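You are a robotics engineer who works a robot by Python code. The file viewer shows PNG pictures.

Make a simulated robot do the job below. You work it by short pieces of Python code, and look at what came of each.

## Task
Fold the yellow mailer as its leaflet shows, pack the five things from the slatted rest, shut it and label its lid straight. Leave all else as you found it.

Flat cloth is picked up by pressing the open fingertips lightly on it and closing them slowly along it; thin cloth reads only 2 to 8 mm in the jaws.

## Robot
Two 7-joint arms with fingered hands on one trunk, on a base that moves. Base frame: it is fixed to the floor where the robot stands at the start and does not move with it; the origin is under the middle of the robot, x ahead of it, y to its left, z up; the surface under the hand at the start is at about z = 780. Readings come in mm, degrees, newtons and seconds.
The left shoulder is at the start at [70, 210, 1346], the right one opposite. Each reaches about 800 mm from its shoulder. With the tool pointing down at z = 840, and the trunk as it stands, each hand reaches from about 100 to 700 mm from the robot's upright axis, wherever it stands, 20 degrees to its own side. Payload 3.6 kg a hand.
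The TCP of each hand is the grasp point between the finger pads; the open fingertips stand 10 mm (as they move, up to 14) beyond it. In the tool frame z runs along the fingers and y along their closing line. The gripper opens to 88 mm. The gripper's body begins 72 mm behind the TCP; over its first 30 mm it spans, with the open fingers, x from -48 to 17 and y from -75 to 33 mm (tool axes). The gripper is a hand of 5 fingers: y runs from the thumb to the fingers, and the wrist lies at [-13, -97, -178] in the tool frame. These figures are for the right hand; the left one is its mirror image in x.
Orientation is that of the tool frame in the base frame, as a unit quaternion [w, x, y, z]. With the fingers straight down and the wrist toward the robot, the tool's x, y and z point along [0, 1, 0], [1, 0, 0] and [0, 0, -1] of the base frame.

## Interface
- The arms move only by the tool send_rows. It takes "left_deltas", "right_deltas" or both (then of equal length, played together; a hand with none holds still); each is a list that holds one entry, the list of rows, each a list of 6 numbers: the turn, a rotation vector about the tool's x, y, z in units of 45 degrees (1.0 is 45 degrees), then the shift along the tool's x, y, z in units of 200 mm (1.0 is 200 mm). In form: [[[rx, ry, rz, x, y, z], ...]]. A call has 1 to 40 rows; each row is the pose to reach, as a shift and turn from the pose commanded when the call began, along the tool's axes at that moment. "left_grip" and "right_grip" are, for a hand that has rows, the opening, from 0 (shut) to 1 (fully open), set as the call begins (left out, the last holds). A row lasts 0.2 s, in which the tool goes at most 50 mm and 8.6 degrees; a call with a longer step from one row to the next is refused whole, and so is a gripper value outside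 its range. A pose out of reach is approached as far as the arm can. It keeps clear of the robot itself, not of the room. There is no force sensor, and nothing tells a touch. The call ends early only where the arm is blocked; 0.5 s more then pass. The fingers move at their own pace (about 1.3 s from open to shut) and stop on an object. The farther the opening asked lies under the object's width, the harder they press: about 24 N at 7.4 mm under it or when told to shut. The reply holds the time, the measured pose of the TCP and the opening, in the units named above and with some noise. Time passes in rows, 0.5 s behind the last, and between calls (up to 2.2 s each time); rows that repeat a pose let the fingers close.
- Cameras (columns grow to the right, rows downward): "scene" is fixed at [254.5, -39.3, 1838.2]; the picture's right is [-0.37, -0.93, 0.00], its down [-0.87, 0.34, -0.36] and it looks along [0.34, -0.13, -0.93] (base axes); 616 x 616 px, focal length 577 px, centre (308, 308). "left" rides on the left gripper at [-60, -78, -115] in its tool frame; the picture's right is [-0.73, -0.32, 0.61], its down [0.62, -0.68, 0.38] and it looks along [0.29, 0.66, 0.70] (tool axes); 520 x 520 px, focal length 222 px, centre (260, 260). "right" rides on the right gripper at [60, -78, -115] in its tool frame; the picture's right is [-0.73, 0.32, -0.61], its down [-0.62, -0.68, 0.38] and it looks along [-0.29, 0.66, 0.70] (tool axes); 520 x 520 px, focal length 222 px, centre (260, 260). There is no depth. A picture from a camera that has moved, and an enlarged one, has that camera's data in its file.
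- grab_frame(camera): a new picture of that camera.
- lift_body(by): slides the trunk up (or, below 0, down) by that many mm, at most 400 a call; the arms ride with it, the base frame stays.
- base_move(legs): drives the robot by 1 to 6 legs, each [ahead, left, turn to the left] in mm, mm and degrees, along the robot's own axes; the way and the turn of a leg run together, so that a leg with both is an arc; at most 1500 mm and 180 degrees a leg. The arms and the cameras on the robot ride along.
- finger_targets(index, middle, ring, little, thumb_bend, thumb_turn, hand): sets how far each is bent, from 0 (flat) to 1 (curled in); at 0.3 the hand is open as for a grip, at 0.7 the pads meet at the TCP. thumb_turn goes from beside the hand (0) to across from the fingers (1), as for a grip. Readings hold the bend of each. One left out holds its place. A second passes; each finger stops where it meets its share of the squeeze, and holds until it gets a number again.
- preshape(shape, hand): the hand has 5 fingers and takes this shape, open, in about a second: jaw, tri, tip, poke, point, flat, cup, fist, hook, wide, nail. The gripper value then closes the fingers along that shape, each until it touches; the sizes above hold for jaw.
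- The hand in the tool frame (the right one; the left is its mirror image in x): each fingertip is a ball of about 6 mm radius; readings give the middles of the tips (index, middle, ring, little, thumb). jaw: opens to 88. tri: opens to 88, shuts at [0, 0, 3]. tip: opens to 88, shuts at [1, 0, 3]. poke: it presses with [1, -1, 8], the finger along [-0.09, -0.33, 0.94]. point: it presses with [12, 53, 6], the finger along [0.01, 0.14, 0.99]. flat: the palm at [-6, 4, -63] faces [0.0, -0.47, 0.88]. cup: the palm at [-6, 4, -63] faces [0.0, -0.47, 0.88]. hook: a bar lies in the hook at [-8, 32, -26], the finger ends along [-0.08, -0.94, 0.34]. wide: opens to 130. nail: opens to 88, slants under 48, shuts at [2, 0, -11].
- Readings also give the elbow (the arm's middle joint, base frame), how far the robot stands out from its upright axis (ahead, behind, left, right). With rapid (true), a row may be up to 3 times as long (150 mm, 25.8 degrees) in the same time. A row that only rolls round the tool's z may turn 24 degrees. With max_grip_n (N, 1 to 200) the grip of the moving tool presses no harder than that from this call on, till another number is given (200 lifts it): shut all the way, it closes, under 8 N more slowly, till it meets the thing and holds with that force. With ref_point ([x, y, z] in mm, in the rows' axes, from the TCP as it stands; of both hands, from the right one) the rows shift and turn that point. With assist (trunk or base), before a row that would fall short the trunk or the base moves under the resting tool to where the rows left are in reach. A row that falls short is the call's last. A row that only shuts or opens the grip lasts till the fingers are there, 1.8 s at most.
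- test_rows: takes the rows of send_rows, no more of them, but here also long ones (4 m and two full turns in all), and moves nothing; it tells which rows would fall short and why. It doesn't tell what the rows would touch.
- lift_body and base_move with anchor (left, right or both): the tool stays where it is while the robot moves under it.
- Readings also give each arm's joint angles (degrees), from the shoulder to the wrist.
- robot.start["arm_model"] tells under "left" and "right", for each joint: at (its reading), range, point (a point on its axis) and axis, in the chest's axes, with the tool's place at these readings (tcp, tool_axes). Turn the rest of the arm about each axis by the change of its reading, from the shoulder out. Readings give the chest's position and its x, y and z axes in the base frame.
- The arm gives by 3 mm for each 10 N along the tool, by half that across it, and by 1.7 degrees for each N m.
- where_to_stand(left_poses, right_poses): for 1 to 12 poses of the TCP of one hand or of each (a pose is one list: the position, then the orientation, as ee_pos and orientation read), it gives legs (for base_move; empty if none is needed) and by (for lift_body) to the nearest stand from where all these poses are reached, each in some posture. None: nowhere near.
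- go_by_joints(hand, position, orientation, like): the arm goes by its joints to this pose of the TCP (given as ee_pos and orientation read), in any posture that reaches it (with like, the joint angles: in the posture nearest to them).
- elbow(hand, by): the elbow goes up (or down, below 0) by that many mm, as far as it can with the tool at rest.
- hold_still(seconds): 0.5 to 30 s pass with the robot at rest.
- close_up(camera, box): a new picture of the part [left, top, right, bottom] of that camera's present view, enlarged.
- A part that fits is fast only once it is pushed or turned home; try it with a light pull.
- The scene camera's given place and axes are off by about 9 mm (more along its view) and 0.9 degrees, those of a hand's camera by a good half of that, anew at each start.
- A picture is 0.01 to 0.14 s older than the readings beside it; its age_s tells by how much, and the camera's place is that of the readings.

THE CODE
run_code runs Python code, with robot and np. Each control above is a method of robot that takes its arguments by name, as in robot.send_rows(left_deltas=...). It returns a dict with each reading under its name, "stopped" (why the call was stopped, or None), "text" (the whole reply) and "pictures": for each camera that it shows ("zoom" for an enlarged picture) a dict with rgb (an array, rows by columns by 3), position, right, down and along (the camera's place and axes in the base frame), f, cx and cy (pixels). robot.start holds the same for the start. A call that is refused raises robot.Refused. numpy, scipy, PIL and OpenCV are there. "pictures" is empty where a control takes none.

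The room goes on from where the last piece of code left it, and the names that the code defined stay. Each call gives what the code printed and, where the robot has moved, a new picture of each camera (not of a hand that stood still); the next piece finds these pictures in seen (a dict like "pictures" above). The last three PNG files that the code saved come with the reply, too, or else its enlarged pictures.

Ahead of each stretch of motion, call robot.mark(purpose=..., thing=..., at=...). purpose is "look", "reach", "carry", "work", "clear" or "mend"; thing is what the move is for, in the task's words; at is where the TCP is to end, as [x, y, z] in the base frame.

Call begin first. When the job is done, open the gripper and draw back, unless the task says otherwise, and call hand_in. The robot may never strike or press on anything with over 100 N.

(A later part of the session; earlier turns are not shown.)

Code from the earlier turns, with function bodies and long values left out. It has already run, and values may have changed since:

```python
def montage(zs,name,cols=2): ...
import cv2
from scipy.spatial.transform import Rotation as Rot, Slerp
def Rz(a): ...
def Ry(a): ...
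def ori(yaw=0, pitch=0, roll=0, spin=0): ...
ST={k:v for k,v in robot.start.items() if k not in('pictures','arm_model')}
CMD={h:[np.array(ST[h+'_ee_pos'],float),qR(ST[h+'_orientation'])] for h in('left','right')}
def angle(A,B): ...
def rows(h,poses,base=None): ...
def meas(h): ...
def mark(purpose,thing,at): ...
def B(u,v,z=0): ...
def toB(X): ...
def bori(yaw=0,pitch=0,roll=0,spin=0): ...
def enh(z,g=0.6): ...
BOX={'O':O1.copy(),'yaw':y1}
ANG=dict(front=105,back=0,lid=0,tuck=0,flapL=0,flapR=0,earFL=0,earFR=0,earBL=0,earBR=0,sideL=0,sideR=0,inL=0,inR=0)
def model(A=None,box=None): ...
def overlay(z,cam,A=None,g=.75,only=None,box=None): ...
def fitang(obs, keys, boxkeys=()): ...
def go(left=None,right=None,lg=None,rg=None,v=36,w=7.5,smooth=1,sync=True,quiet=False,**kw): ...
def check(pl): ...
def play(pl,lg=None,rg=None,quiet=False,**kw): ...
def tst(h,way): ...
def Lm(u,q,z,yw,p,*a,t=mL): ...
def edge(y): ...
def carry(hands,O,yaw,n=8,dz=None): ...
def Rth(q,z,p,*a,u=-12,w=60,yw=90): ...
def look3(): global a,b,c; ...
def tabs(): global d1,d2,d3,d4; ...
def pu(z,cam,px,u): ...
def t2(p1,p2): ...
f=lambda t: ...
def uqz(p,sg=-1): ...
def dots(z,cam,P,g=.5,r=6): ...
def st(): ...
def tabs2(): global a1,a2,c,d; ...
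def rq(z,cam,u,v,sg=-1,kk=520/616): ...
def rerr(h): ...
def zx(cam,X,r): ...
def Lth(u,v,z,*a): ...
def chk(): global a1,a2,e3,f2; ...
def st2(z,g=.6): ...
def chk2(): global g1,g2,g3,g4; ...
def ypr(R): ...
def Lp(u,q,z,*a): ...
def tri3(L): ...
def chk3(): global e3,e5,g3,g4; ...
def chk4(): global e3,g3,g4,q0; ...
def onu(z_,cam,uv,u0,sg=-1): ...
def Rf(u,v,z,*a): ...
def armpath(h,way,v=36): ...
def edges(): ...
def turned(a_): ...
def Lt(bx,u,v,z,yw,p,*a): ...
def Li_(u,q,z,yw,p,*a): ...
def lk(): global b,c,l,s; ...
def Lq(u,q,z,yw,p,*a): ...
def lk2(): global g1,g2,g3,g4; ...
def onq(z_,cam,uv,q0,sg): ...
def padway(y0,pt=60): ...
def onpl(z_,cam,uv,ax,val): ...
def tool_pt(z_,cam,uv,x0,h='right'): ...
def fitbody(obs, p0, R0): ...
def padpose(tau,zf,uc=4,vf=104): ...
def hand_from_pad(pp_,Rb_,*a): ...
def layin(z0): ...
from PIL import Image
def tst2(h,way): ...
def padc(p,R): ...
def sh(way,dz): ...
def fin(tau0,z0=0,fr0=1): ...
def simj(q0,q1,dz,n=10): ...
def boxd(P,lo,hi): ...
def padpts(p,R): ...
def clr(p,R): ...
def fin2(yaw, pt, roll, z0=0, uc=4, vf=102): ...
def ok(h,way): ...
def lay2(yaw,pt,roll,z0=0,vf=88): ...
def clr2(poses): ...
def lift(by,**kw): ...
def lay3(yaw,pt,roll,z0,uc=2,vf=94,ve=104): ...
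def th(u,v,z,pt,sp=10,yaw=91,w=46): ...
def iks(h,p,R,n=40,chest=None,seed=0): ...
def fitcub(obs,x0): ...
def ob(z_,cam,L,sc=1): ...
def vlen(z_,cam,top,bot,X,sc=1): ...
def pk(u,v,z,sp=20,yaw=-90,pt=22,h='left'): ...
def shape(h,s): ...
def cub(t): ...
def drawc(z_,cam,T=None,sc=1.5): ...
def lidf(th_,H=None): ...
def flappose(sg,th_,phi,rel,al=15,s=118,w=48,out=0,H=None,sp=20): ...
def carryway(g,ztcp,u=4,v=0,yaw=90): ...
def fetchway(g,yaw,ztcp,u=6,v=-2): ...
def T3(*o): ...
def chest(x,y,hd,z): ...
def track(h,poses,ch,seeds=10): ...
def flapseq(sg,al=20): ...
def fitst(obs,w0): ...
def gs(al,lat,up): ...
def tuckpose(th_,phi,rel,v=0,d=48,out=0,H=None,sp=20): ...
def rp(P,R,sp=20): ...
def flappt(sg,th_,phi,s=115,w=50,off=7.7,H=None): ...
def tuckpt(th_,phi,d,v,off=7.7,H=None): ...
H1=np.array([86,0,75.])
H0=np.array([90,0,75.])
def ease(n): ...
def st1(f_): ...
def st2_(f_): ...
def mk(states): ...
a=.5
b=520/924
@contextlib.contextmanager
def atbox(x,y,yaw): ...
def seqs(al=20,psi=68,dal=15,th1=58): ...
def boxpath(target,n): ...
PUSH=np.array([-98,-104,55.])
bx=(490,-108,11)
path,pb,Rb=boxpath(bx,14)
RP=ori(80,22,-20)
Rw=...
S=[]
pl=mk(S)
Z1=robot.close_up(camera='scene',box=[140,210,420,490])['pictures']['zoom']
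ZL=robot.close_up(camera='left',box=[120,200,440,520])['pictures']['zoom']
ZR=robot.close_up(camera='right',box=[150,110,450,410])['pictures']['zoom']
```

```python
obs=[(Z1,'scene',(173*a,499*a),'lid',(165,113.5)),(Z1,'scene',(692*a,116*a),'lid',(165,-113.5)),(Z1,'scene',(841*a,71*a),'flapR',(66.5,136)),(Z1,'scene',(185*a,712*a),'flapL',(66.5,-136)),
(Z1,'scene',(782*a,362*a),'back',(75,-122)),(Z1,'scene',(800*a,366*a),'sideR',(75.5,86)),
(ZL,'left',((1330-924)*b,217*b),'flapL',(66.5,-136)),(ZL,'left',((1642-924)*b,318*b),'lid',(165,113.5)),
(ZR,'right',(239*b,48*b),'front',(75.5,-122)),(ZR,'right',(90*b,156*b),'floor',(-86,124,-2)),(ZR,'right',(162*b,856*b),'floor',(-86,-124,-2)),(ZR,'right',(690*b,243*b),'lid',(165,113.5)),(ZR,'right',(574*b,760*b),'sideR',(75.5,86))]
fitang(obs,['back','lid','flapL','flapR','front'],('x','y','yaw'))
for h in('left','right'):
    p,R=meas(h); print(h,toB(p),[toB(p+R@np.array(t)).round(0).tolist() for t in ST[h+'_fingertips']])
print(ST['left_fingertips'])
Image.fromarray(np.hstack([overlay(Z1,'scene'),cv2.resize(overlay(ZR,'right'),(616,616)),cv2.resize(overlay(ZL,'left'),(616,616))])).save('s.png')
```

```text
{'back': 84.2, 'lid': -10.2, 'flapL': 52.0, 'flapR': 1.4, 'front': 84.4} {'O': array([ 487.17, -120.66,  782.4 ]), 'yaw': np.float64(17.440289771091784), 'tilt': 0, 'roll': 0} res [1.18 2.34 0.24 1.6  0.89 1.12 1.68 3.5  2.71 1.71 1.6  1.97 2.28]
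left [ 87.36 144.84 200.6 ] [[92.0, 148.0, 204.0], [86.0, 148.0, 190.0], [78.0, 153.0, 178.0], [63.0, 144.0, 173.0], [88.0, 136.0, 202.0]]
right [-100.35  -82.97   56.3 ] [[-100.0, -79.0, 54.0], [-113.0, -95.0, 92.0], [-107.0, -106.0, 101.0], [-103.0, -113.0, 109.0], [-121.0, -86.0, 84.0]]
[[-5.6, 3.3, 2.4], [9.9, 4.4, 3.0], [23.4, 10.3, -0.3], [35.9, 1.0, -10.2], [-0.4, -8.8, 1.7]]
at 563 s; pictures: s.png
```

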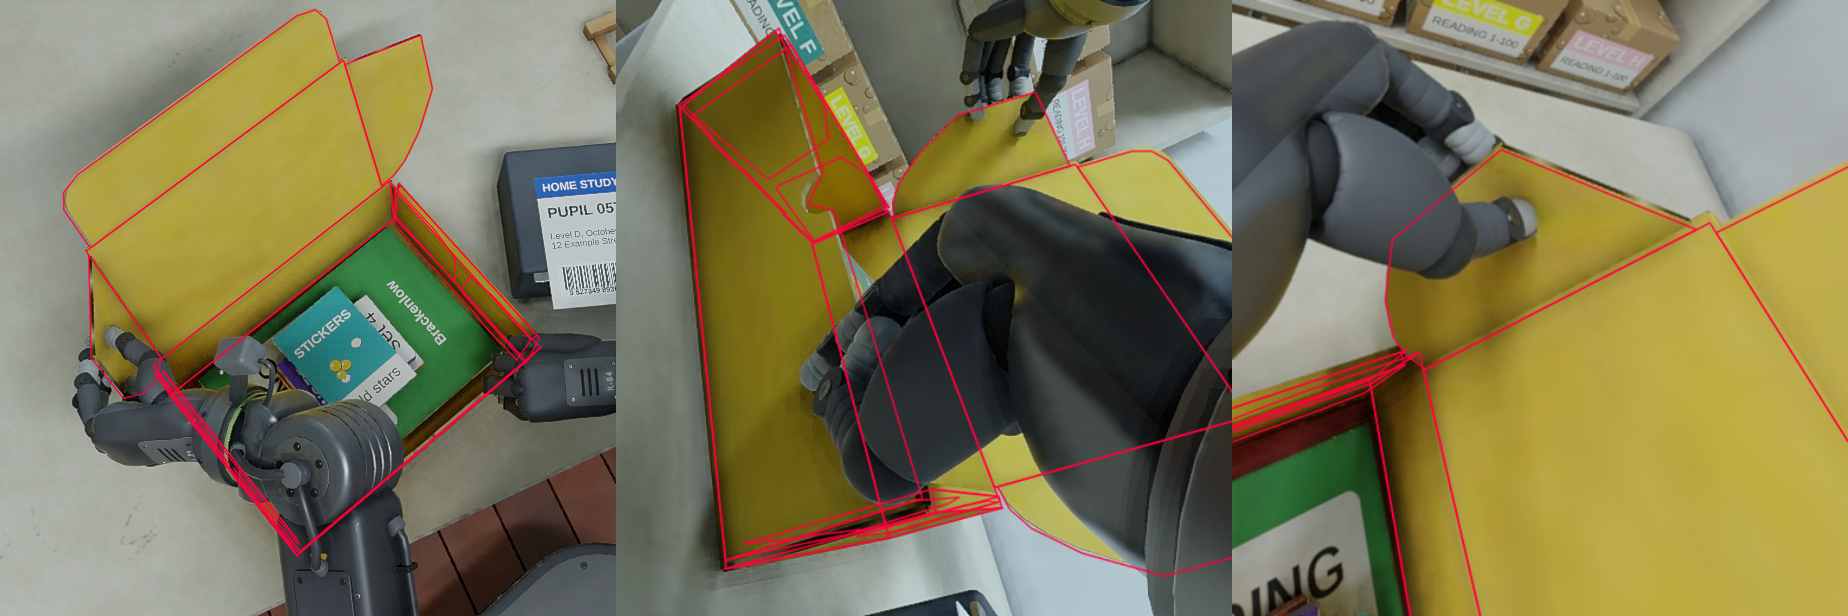

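```python
H0=np.array([91,0,74.8]); SL_,WL_=121,47.5
l1=flappose(1,98,52,-28,al=20,s=SL_,w=WL_,H=H0,sp=6); print(toB(l1[0]),angle(l1[1],CMD['left'][1]))
r0=flappose(-1,98,0,-15,al=20,H=H0,out=46,sp=26)
sl=Slerp([0,1],Rot.from_matrix([RP,r0[1]]))
Rw=[rp(np.array([-116,-88,66]),RP,14),rp(np.array([-112,-120,125]),sl(.15).as_matrix(),34),(B(-15,-222,190),sl(.6).as_matrix(),42),(r0[0]+B(-25,-14,0)-B(0,0,0),sl(.92).as_matrix(),38),r0]
def tailseq(sg,phi0,rel0,psi=68,dal=24,th1=60,s=118,w=48):
    S=[flappose(sg,98,phi0+(96-phi0)*f_,rel0+(96-psi-rel0)*f_,al=20,H=H0,s=s,w=w) for f_ in np.linspace(0,1,4)]
    S+=[flappose(sg,98-(98-th1)*f_,96-2*f_,96-psi,al=20+dal*f_,H=H1,s=s,w=w) for f_ in np.linspace(0,1,4)[1:]]
    return S
print(ok('left',[l1]+tailseq(1,52,-28,s=SL_)))
print(ok('right',Rw+[flappose(-1,98,0,-15,al=20,H=H0),flappose(-1,98,25,-22,al=20,H=H0)]+tailseq(-1,50,-27)))
mark('reach','yellow mailer (lid flaps)',flappose(-1,98,0,-15,al=20,H=H0)[0])
go(left=[l1],right=Rw,w=7.5,sync=False)
shape('right','jaw')
Z1=robot.close_up(camera='scene',box=[140,200,420,480])['pictures']['zoom']
ZR=robot.close_up(camera='right',box=[0,130,360,490])['pictures']['zoom']
ANG.update(back=85.5,lid=-3.5)
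Image.fromarray(np.hstack([cv2.resize(overlay(Z1,'scene'),(924,924),interpolation=cv2.INTER_CUBIC),cv2.resize(overlay(ZR,'right'),(924,924),interpolation=cv2.INTER_CUBIC)])).save('s.png')
```

```text
[ 68.54 143.1  200.91] 18.59571178261163
OK
OK
left at [510.4  36.2 983.4] err [ 0.73 -0.2   0.09] 0.4 deg w 0.4 q [  2.  12. -38. 110. -58. -74. 139.] elbow [ 82.  24. 998.]
right at [ 652.5 -285.1  990.5] err [-0.78  0.35 -0.04] 0.3 deg w 0.0 q [ 35.  62. -65.  94.   9.   6. 132.] elbow [ 375. -645. 1170.]
t 567.8 chest [68.3, -254.8, 1300.1]
right jaw None 81.8 [[4.5, 49.2, 2.8], [-9.4, 47.1, 3.6], [-22.6, 44.0, 1.2], [-36.5, 41.0, -13.9], [-0.2, -47.9, 1.7]]
at 569 s; pictures: scene, right, left, s.png
```

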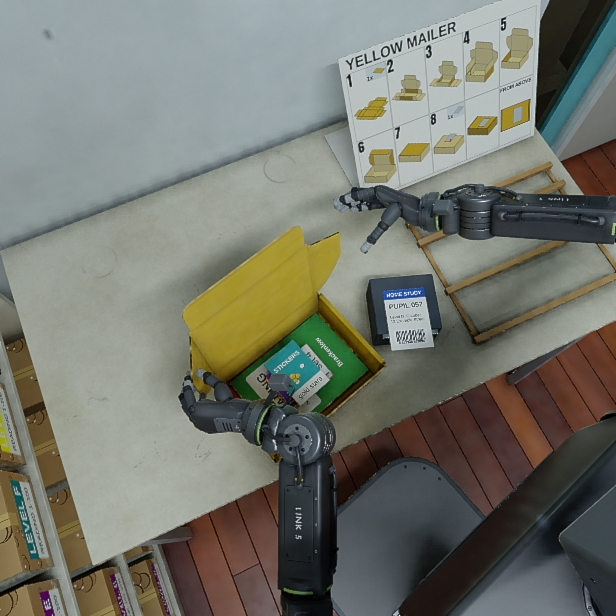

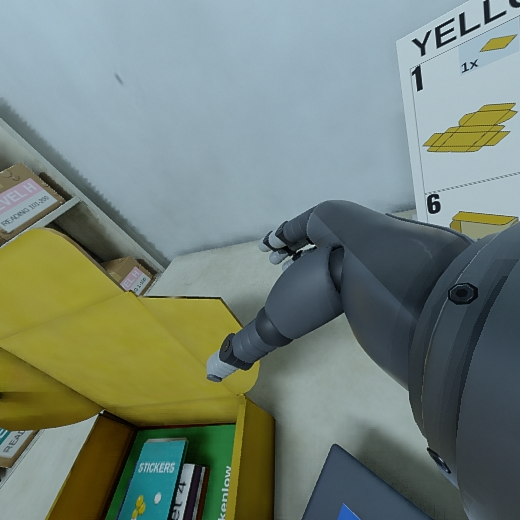

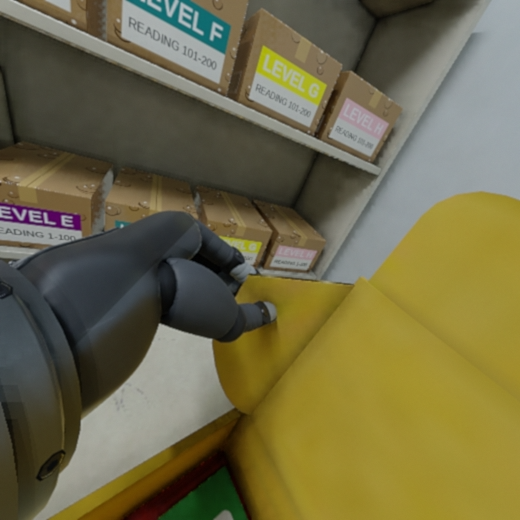

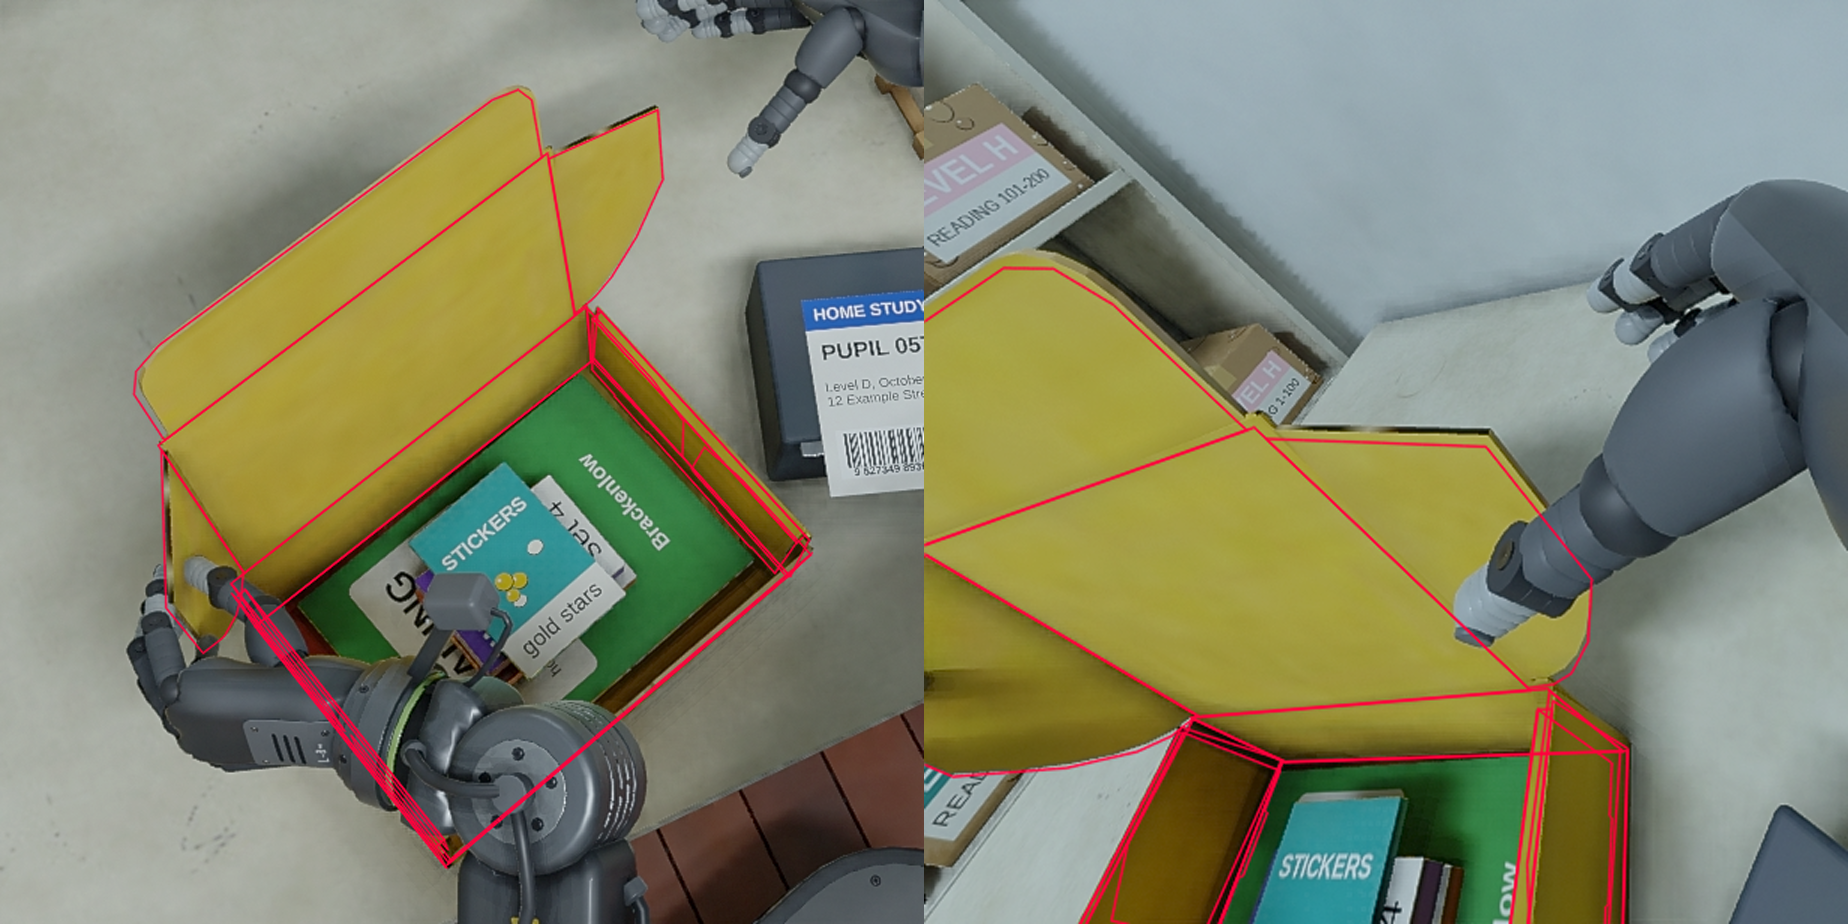

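```python
go(right=[flappose(-1,98,0,-15,al=20,H=H0,s=120,w=47,sp=12)],rg=.25,max_grip_n=200)
go(right=[CMD['right']],rg=0,max_grip_n=14)
print(ST['right_width'],ST['right_fingertips'])
mark('work','yellow mailer (lid flaps)',flappose(-1,98,96,28,al=20,H=H0)[0])
S=[dict(right=flappose(-1,98,54*f_**1.25,-15-15*min(1,f_*2.5),al=20,H=H0,s=120,w=47)[:2]) for f_ in ease(14)]
print(max(angle(a_['right'][1],b_['right'][1]) for a_,b_ in zip(S,S[1:])))
pl=mk(S); check(pl); play(pl)
print(ST['right_width'],ST['right_fingertips'])
ANG.update(flapR=54)
Z1=robot.close_up(camera='scene',box=[140,200,420,480])['pictures']['zoom']
Image.fromarray(cv2.resize(overlay(Z1,'scene'),(1232,1232),interpolation=cv2.INTER_CUBIC)).save('s.png')
```

```text
right at [ 637.2 -245.6  976.4] err [-1.   -1.77 -0.54] 0.4 deg w 22.2 q [ 31.  56. -62.  96.   8.   0. 128.] elbow [ 378. -627. 1145.]
t 570.5 chest [68.2, -254.7, 1300.1]
right at [ 637.1 -245.5  976.3] err [-1.1  -1.67 -0.64] 0.4 deg w 0.0 q [ 32.  56. -62.  96.   8.   0. 128.] elbow [ 378. -627. 1145.]
t 572.2 chest [68.3, -254.7, 1300.1]
0.0 [[4.4, 4.6, 2.8], [-8.7, 4.3, 2.9], [-23.3, 5.4, 0.7], [-37.3, 2.3, -9.9], [0.6, -7.3, 2.2]]
7.742997016793483
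right at [ 594.4 -234.8  983.2] err [0.21 0.36 0.81] 0.2 deg w 0.0 q [ -2.   5. -32. 108. -66. -71. 137.] elbow [ 214. -437.  994.]
t 576.5 chest [66.4, -253.2, 1301.6]
0.0 [[4.5, 5.0, 2.9], [-9.6, 3.2, 3.8], [-22.7, 4.3, -0.7], [-36.8, 2.3, -9.4], [0.6, -7.3, 2.2]]
at 577 s; pictures: scene, right, s.png
```

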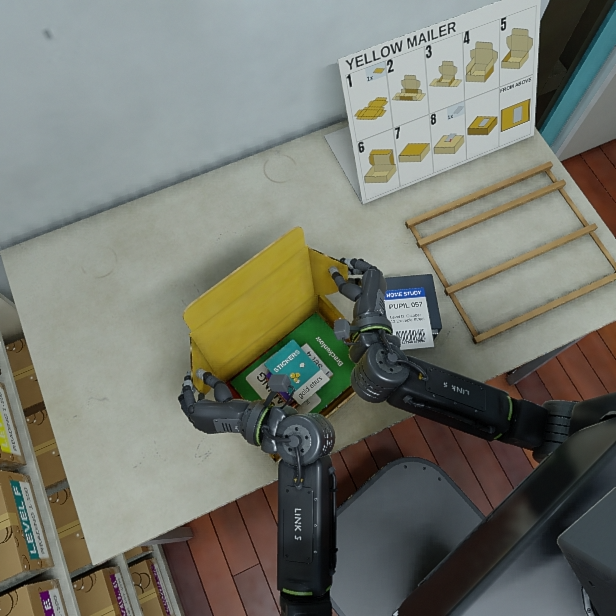

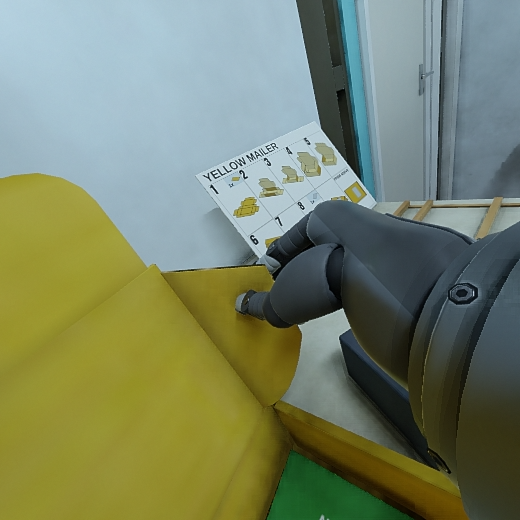

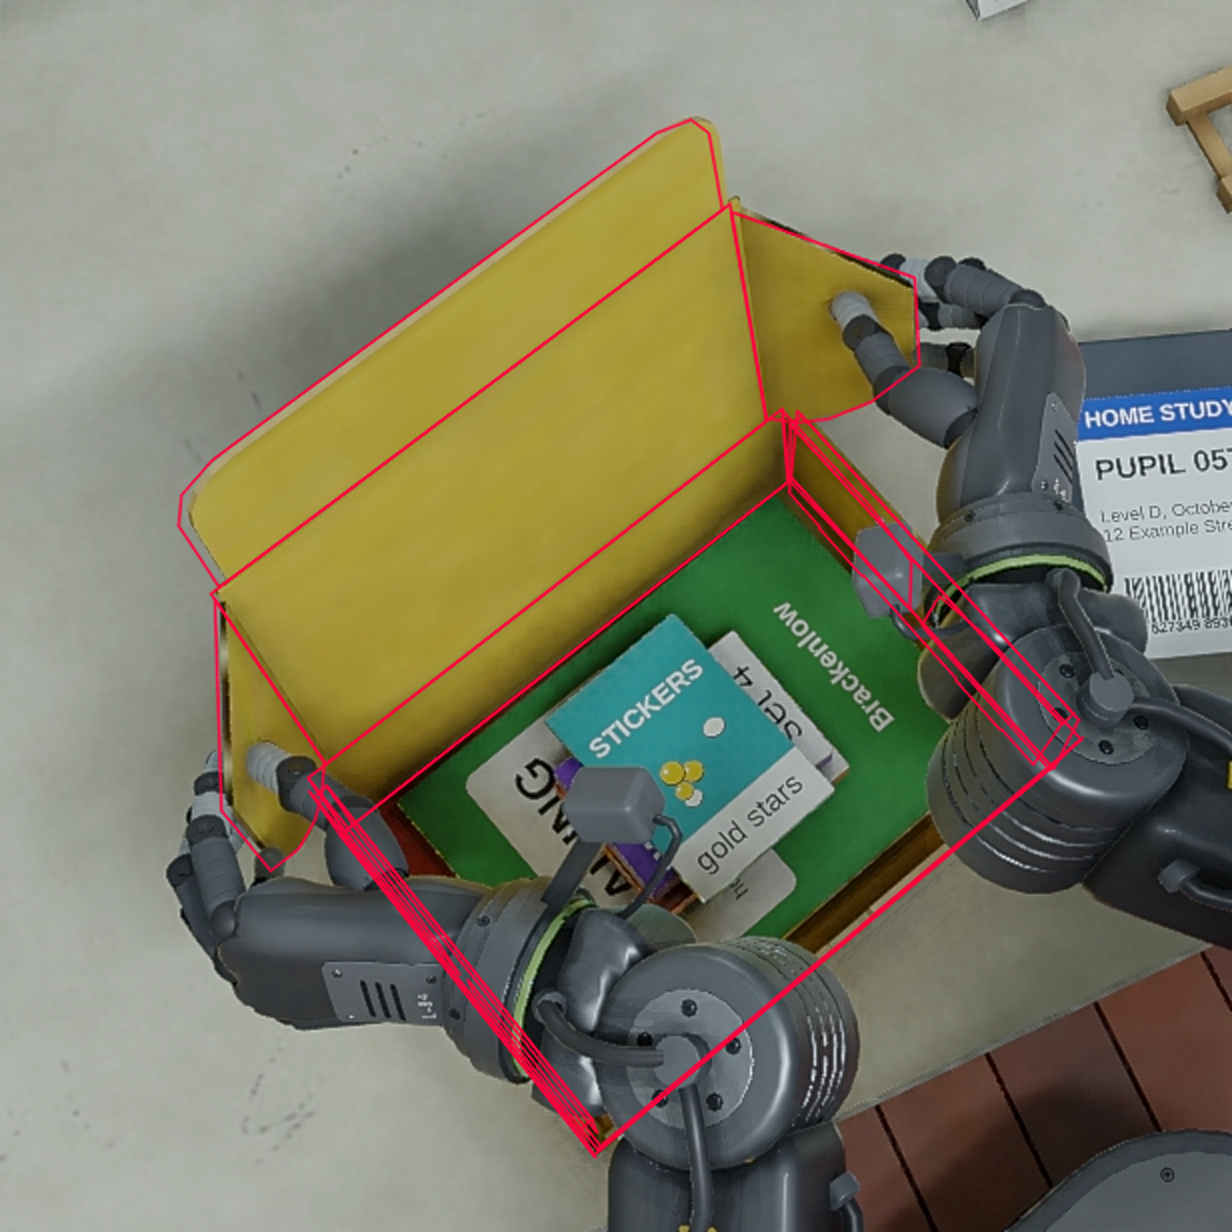

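```python
PH2=98
def stq(f_): return dict(left=flappose(1,98,52+(PH2-52)*f_,-28+(26+28)*f_,al=20,H=H0,s=SL_,w=WL_)[:2],right=flappose(-1,98,54+(PH2-54)*f_,-30+(26+30)*f_,al=20,H=H0,s=120,w=47)[:2])
def stt(f_,th1=60,dal=24):
    H=H0+(H1-H0)*min(1,f_*1.6); th_=98+(th1-98)*f_
    return dict(left=flappose(1,th_,PH2-3*f_,26,al=20+dal*f_,H=H,s=SL_,w=WL_)[:2],right=flappose(-1,th_,PH2-3*f_,26,al=20+dal*f_,H=H,s=120,w=47)[:2])
A1=[stq(f_) for f_ in ease(9)]; A2=[stt(f_) for f_ in ease(10)]
r=robot.test_rows(**{h+'_deltas':[rows(h,[s[h] for s in A1+A2])] for h in('left','right')}); print([l[:300] for l in r['text'].split('\n') if 'fingertips' not in l])
pl=mk(A1); check(pl); play(pl)
for h in('left','right'): print(ST[h+'_width'],ST[h+'_fingertips'])
ANG.update(flapR=PH2,flapL=PH2)
Z1=robot.close_up(camera='scene',box=[140,200,420,480])['pictures']['zoom']
Image.fromarray(cv2.resize(overlay(Z1,'scene'),(1232,1232),interpolation=cv2.INTER_CUBIC)).save('s.png')
```

```text
['every row is in reach']
left at [509.5   1.6 984.4] err [-1.82  1.81 -0.24] 0.7 deg w 2.4 q [ -1.   8. -34. 115. -46. -73. 139.] elbow [ 77.   1. 992.]
right at [ 577.7 -208.4  983.1] err [ 1.48 -2.77 -0.48] 1.0 deg w 0.0 q [ -4.   3. -29. 116. -48. -69. 134.] elbow [ 200. -435.  992.]
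t 579.0 chest [66.4, -253.7, 1301.8]
2.4 [[-4.5, 3.8, 3.6], [9.1, 5.3, 3.2], [23.5, 8.9, 0.4], [36.1, 0.8, -10.4], [-0.9, -8.9, 1.8]]
0.0 [[4.0, 5.8, 3.7], [-9.4, 6.3, 3.6], [-22.7, 4.3, -0.7], [-35.0, 1.2, -10.9], [-0.2, -5.9, 2.2]]
at 579 s; pictures: scene, right, left, s.png
```

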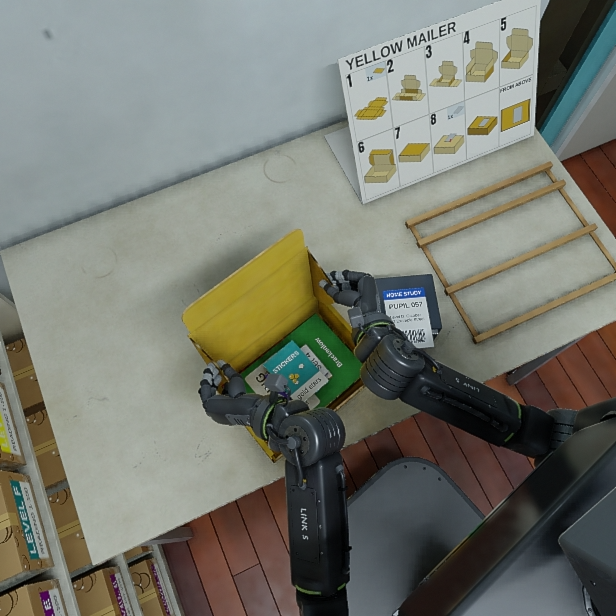

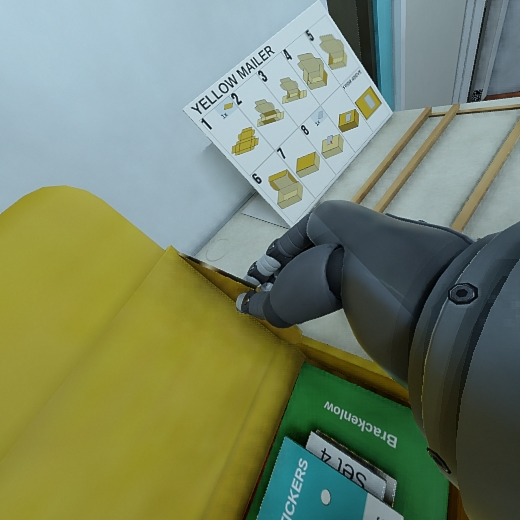

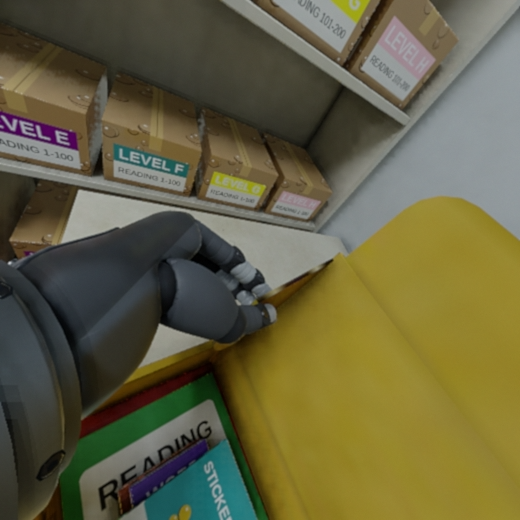

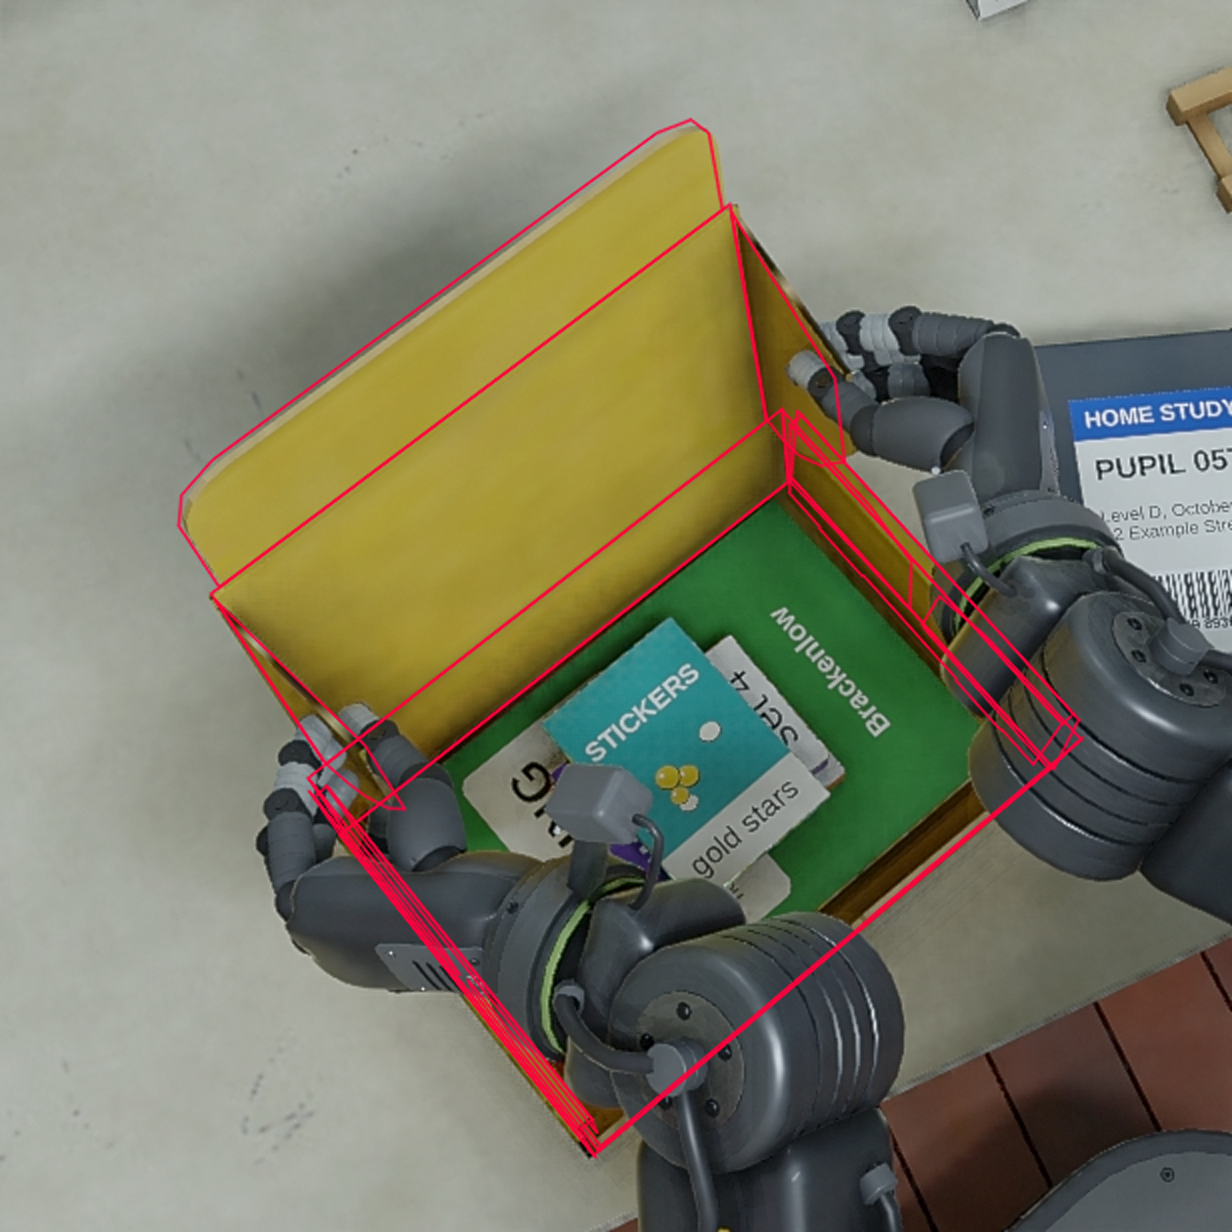

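```python
def stt(f_,th1=58,dal=24):
    H=H0+(H1+[-1,0,0]-H0)*min(1,f_*1.6); th_=98+(th1-98)*f_
    return dict(left=flappose(1,th_,PH2-f_,26,al=20+dal*f_,H=H,s=SL_,w=WL_)[:2],right=flappose(-1,th_,PH2-f_,26,al=20+dal*f_,H=H,s=120,w=47)[:2])
A2=[stt(f_) for f_ in ease(12)]
mark('work','yellow mailer (lid)',A2[-1]['left'][0])
pl=mk(A2); check(pl); play(pl)
for h in('left','right'): print(ST[h+'_width'],ST[h+'_fingertips'])
ANG.update(flapR=95,flapL=95,back=90,lid=32)
Z1=robot.close_up(camera='scene',box=[150,220,430,500])['pictures']['zoom']
Image.fromarray(cv2.resize(overlay(Z1,'scene'),(1232,1232),interpolation=cv2.INTER_CUBIC)).save('s.png')
```

```text
left at [430.2 -22.9 939.1] err [-4.    0.57  3.67] 0.7 deg w 2.5 q [-23.   5. -29. 110. -83. -46. 173.] elbow [ -30.  -51. 1010.]
right at [ 499.6 -233.5  939.1] err [-0.62 -3.04  4.25] 1.1 deg w 0.2 q [-25.   2. -25. 110. -86. -42. 174.] elbow [  91. -462. 1014.]
t 582.1 chest [63.0, -254.3, 1302.7]
2.5 [[-5.8, 5.2, 3.1], [9.9, 7.2, 3.8], [23.5, 8.9, 0.4], [36.1, 0.8, -10.4], [1.2, -7.4, 1.4]]
0.2 [[5.3, 4.9, 3.4], [-11.8, 7.7, 4.3], [-22.5, 6.5, 0.2], [-35.1, 0.1, -10.3], [-0.7, -6.5, 1.3]]
at 582 s; pictures: scene, right, left, s.png
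```

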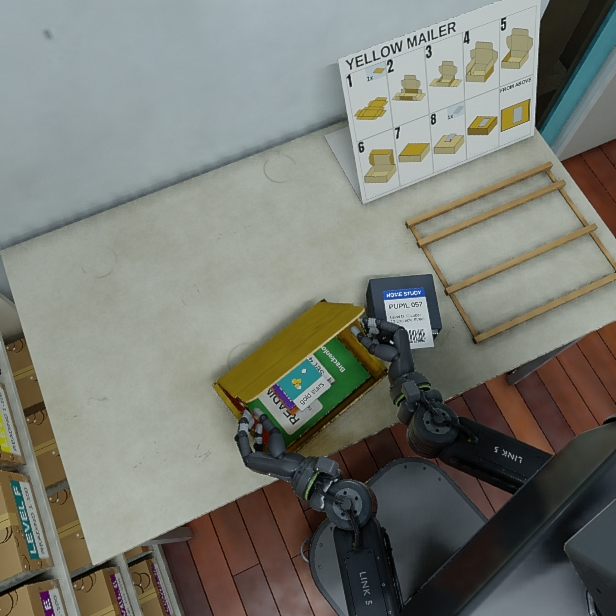

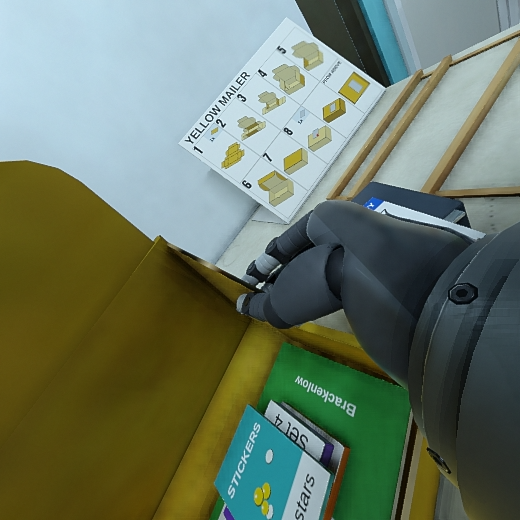

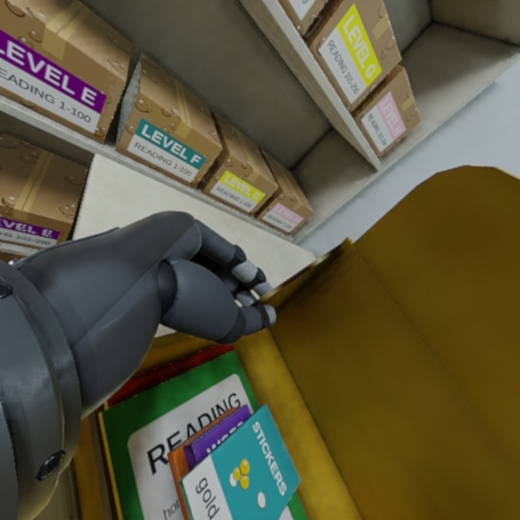

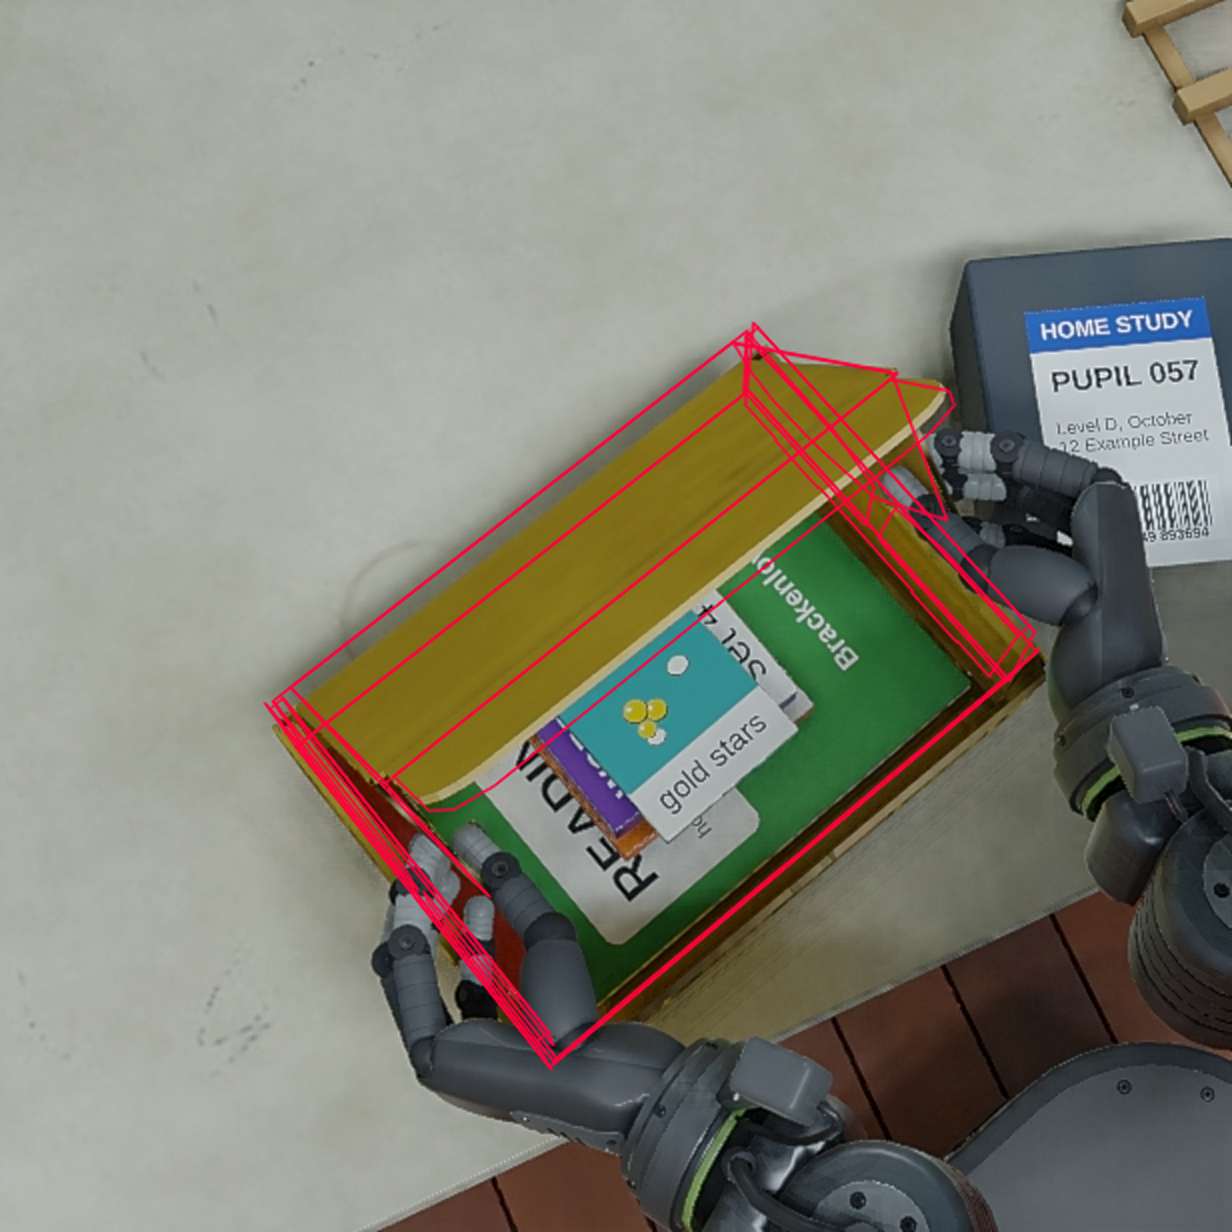

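```python
ZR=robot.close_up(camera='right',box=[200,230,400,430])['pictures']['zoom']
ZL=robot.close_up(camera='left',box=[120,230,320,430])['pictures']['zoom']
ZA=robot.close_up(camera='scene',box=[205,365,285,445])['pictures']['zoom']
ZB=robot.close_up(camera='scene',box=[310,280,390,360])['pictures']['zoom']
montage([cv2.resize(enh(z_,.6),(616,616),interpolation=cv2.INTER_CUBIC) for z_ in(ZL,ZR,ZA,ZB)],'s.png')
```

```text
at 582 s; pictures: s.png
```

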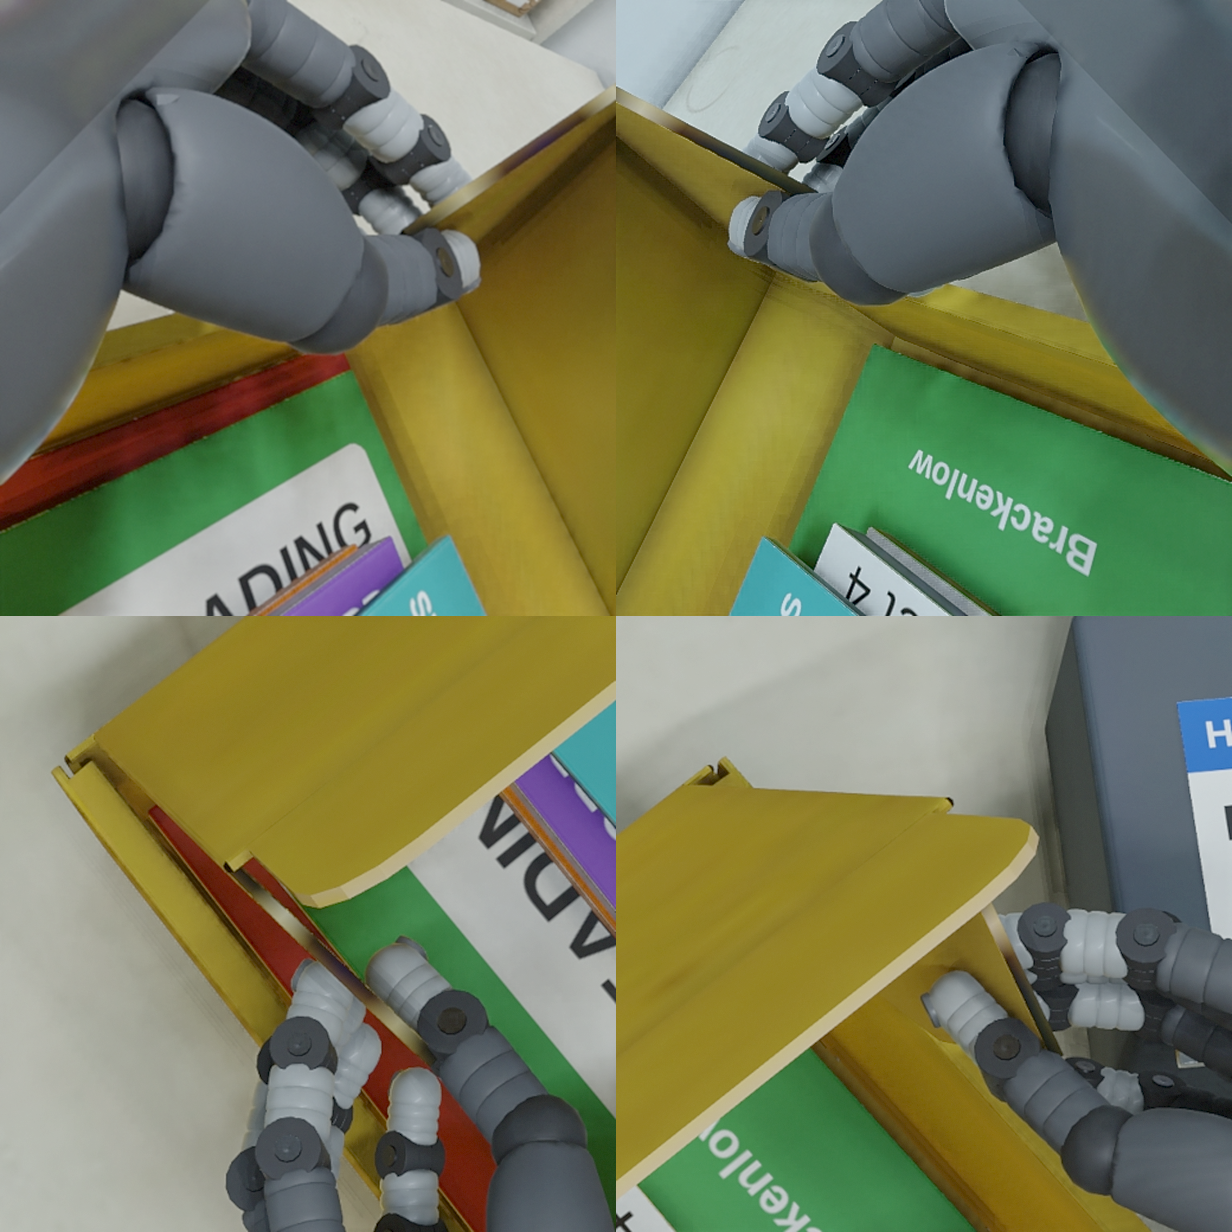

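```python
ANG.update(flapL=98,flapR=95,back=90,lid=27)
obs=[(ZA,'scene',(228,866-616),'lid',(165,113.5)),(ZB,'scene',(951-616,802-616),'lid',(165,-113.5)),(ZA,'scene',(68,757-616),'back',(75,122)),(ZB,'scene',(724-616,760-616),'back',(75,-122)),(ZA,'scene',(54,771-616),'sideL',(75.5,-86)),
(Z1,'scene',(1043*a,662*a),'front',(75.5,122)),(ZB,'scene',(1057-616,1046-616),'flapR',(66.5,136)),(ZA,'scene',(428,1046-616),'flapL',(66.5,-136)),
(seen['left'],'left',(348,239),'lid',(165,113.5)),(seen['right'],'right',(160,237),'lid',(165,-113.5))]
fitang(obs,['back','lid','flapL','flapR'],('x','y','yaw'))
Fr,Po=model(); Hn=toB(Fr['lid'][:3,3]); thn=180-ANG['back']-ANG['lid']; print(Hn,thn)
H_,es,n_=lidf(thn,Hn); SWp={}
for h in('left','right'):
    p,R=meas(h); q=toB(p+R@np.array([0,0,2.5]))-Hn; SWp[h]=(q@es,q@n_); print(h,SWp[h],q[1])
def more(f_,th1=47,dal=0):
    _,e2,n2=lidf(thn+(th1-thn)*f_,Hn); o={}
    for h in('left','right'):
        s_,w_=SWp[h]; d=(e2-es)*s_+(n2-n_)*w_+[0,0,-2*f_]; o[h]=(CMD[h][0]+Rz(BOX['yaw'])@d,Rz(BOX['yaw'])@Ry(dal*f_)@Rz(-BOX['yaw'])@CMD[h][1])
    return o
for dal in(0,4,8):
    A3=[more(f_,dal=dal) for f_ in ease(7)]
    r=robot.test_rows(**{h+'_deltas':[rows(h,[s[h] for s in A3])] for h in('left','right')}); print(dal,[l[:200] for l in r['text'].split('\n') if 'fingertips' not in l])
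for h in('left','right'): print([toB(A3[-1][h][0]+A3[-1][h][1]@np.array(t)).round(0).tolist() for t in ST[h+'_fingertips']])
Image.fromarray(overlay(Z1,'scene')).save('s.png')
```

```text
{'back': 91.1, 'lid': 26.5, 'flapL': 98.7, 'flapR': 91.1} {'O': array([ 479.95, -120.81,  782.4 ]), 'yaw': np.float64(17.287382253055995), 'tilt': 0, 'roll': 0} res [1.42 2.27 0.48 3.32 2.97 2.55 1.52 3.38 2.29 1.73]
[83.55  0.   74.99] 62.36497390072725
left (np.float64(118.2613786278722), np.float64(50.5544965204622)) 107.40938391224194
right (np.float64(116.5709198184177), np.float64(47.28168159585213)) -112.56817837127433
0 ['left hand would fall short: row 3, 4, 5, 6, 7 (row 3: joint 7 at its end (1 is at the shoulder); short by 8.0 mm and 0.0 degrees; another posture of the arm reaches the last pose; with assist the robo', 'right hand would fall short: row 2, 3, 4, 5, 6, 7 (row 2: joint 7 at its end (1 is at the shoulder); short by 4.0 mm and 0.0 degrees; another posture of the arm reaches the last pose; with assist the ']
4 ['every row is in reach']
8 ['every row is in reach']
[[-26.0, 111.0, 125.0], [-30.0, 111.0, 110.0], [-38.0, 113.0, 98.0], [-54.0, 108.0, 91.0], [-34.0, 99.0, 122.0]]
[[-25.0, -115.0, 125.0], [-29.0, -115.0, 108.0], [-37.0, -115.0, 100.0], [-52.0, -112.0, 92.0], [-32.0, -104.0, 122.0]]
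at 582 s; pictures: scene, s.png
```

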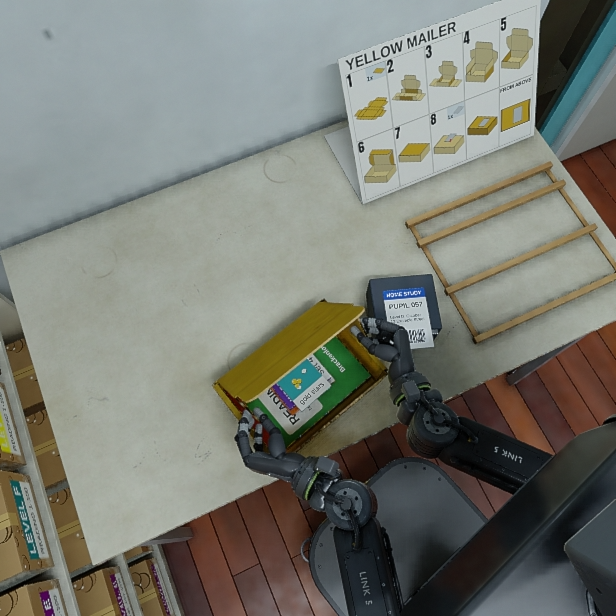

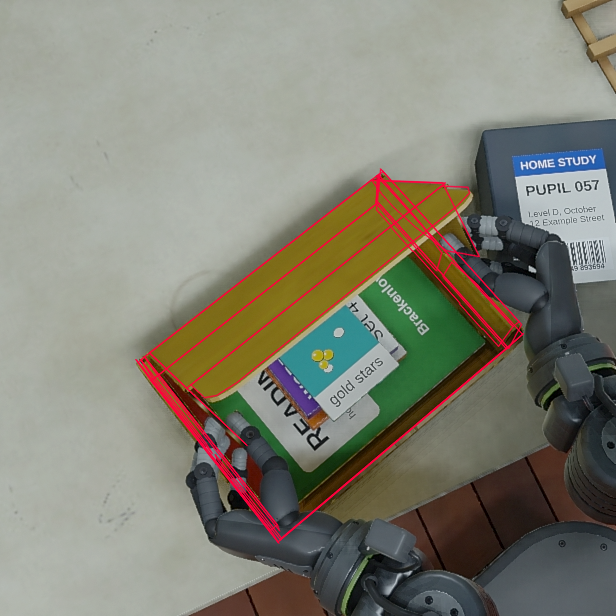

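```python
A3=[]
for f_ in ease(7):
    o=more(f_,dal=5.5); o['right']=(o['right'][0]+(B(0,3,0)-B(0,0,0))*min(1,2*f_),o['right'][1]); A3.append(o)
pl=mk(A3); check(pl); play(pl)
for h in('left','right'): print(ST[h+'_width'],ST[h+'_fingertips'])
ANG.update(flapR=94,flapL=97,lid=42)
Z1=robot.close_up(camera='scene',box=[170,250,420,500])['pictures']['zoom']
Image.fromarray(cv2.resize(overlay(Z1,'scene',g=.65),(1232,1232),interpolation=cv2.INTER_CUBIC)).save('s.png')
```

```text
left at [414.4 -27.6 907.3] err [-2.62  1.21  3.18] 0.8 deg w 1.6 q [-26.   5. -29. 109. -80. -46. 171.] elbow [ -42.  -54. 1013.]
right at [ 482.7 -234.9  907. ] err [ 0.67 -1.92  2.48] 0.8 deg w 0.8 q [-26.   4. -28. 109. -81. -46. 171.] elbow [  90. -473. 1014.]
t 584.2 chest [63.4, -254.3, 1302.6]
1.6 [[-5.8, 5.2, 3.1], [9.3, 6.5, 4.3], [23.5, 8.9, 0.4], [36.1, 0.8, -10.4], [-1.3, -8.8, 1.8]]
0.8 [[5.0, 5.8, 3.8], [-9.0, 7.0, 3.9], [-23.6, 4.9, -1.2], [-35.1, 0.1, -10.3], [0.5, -5.9, 2.0]]
at 584 s; pictures: scene, right, left, s.png
```

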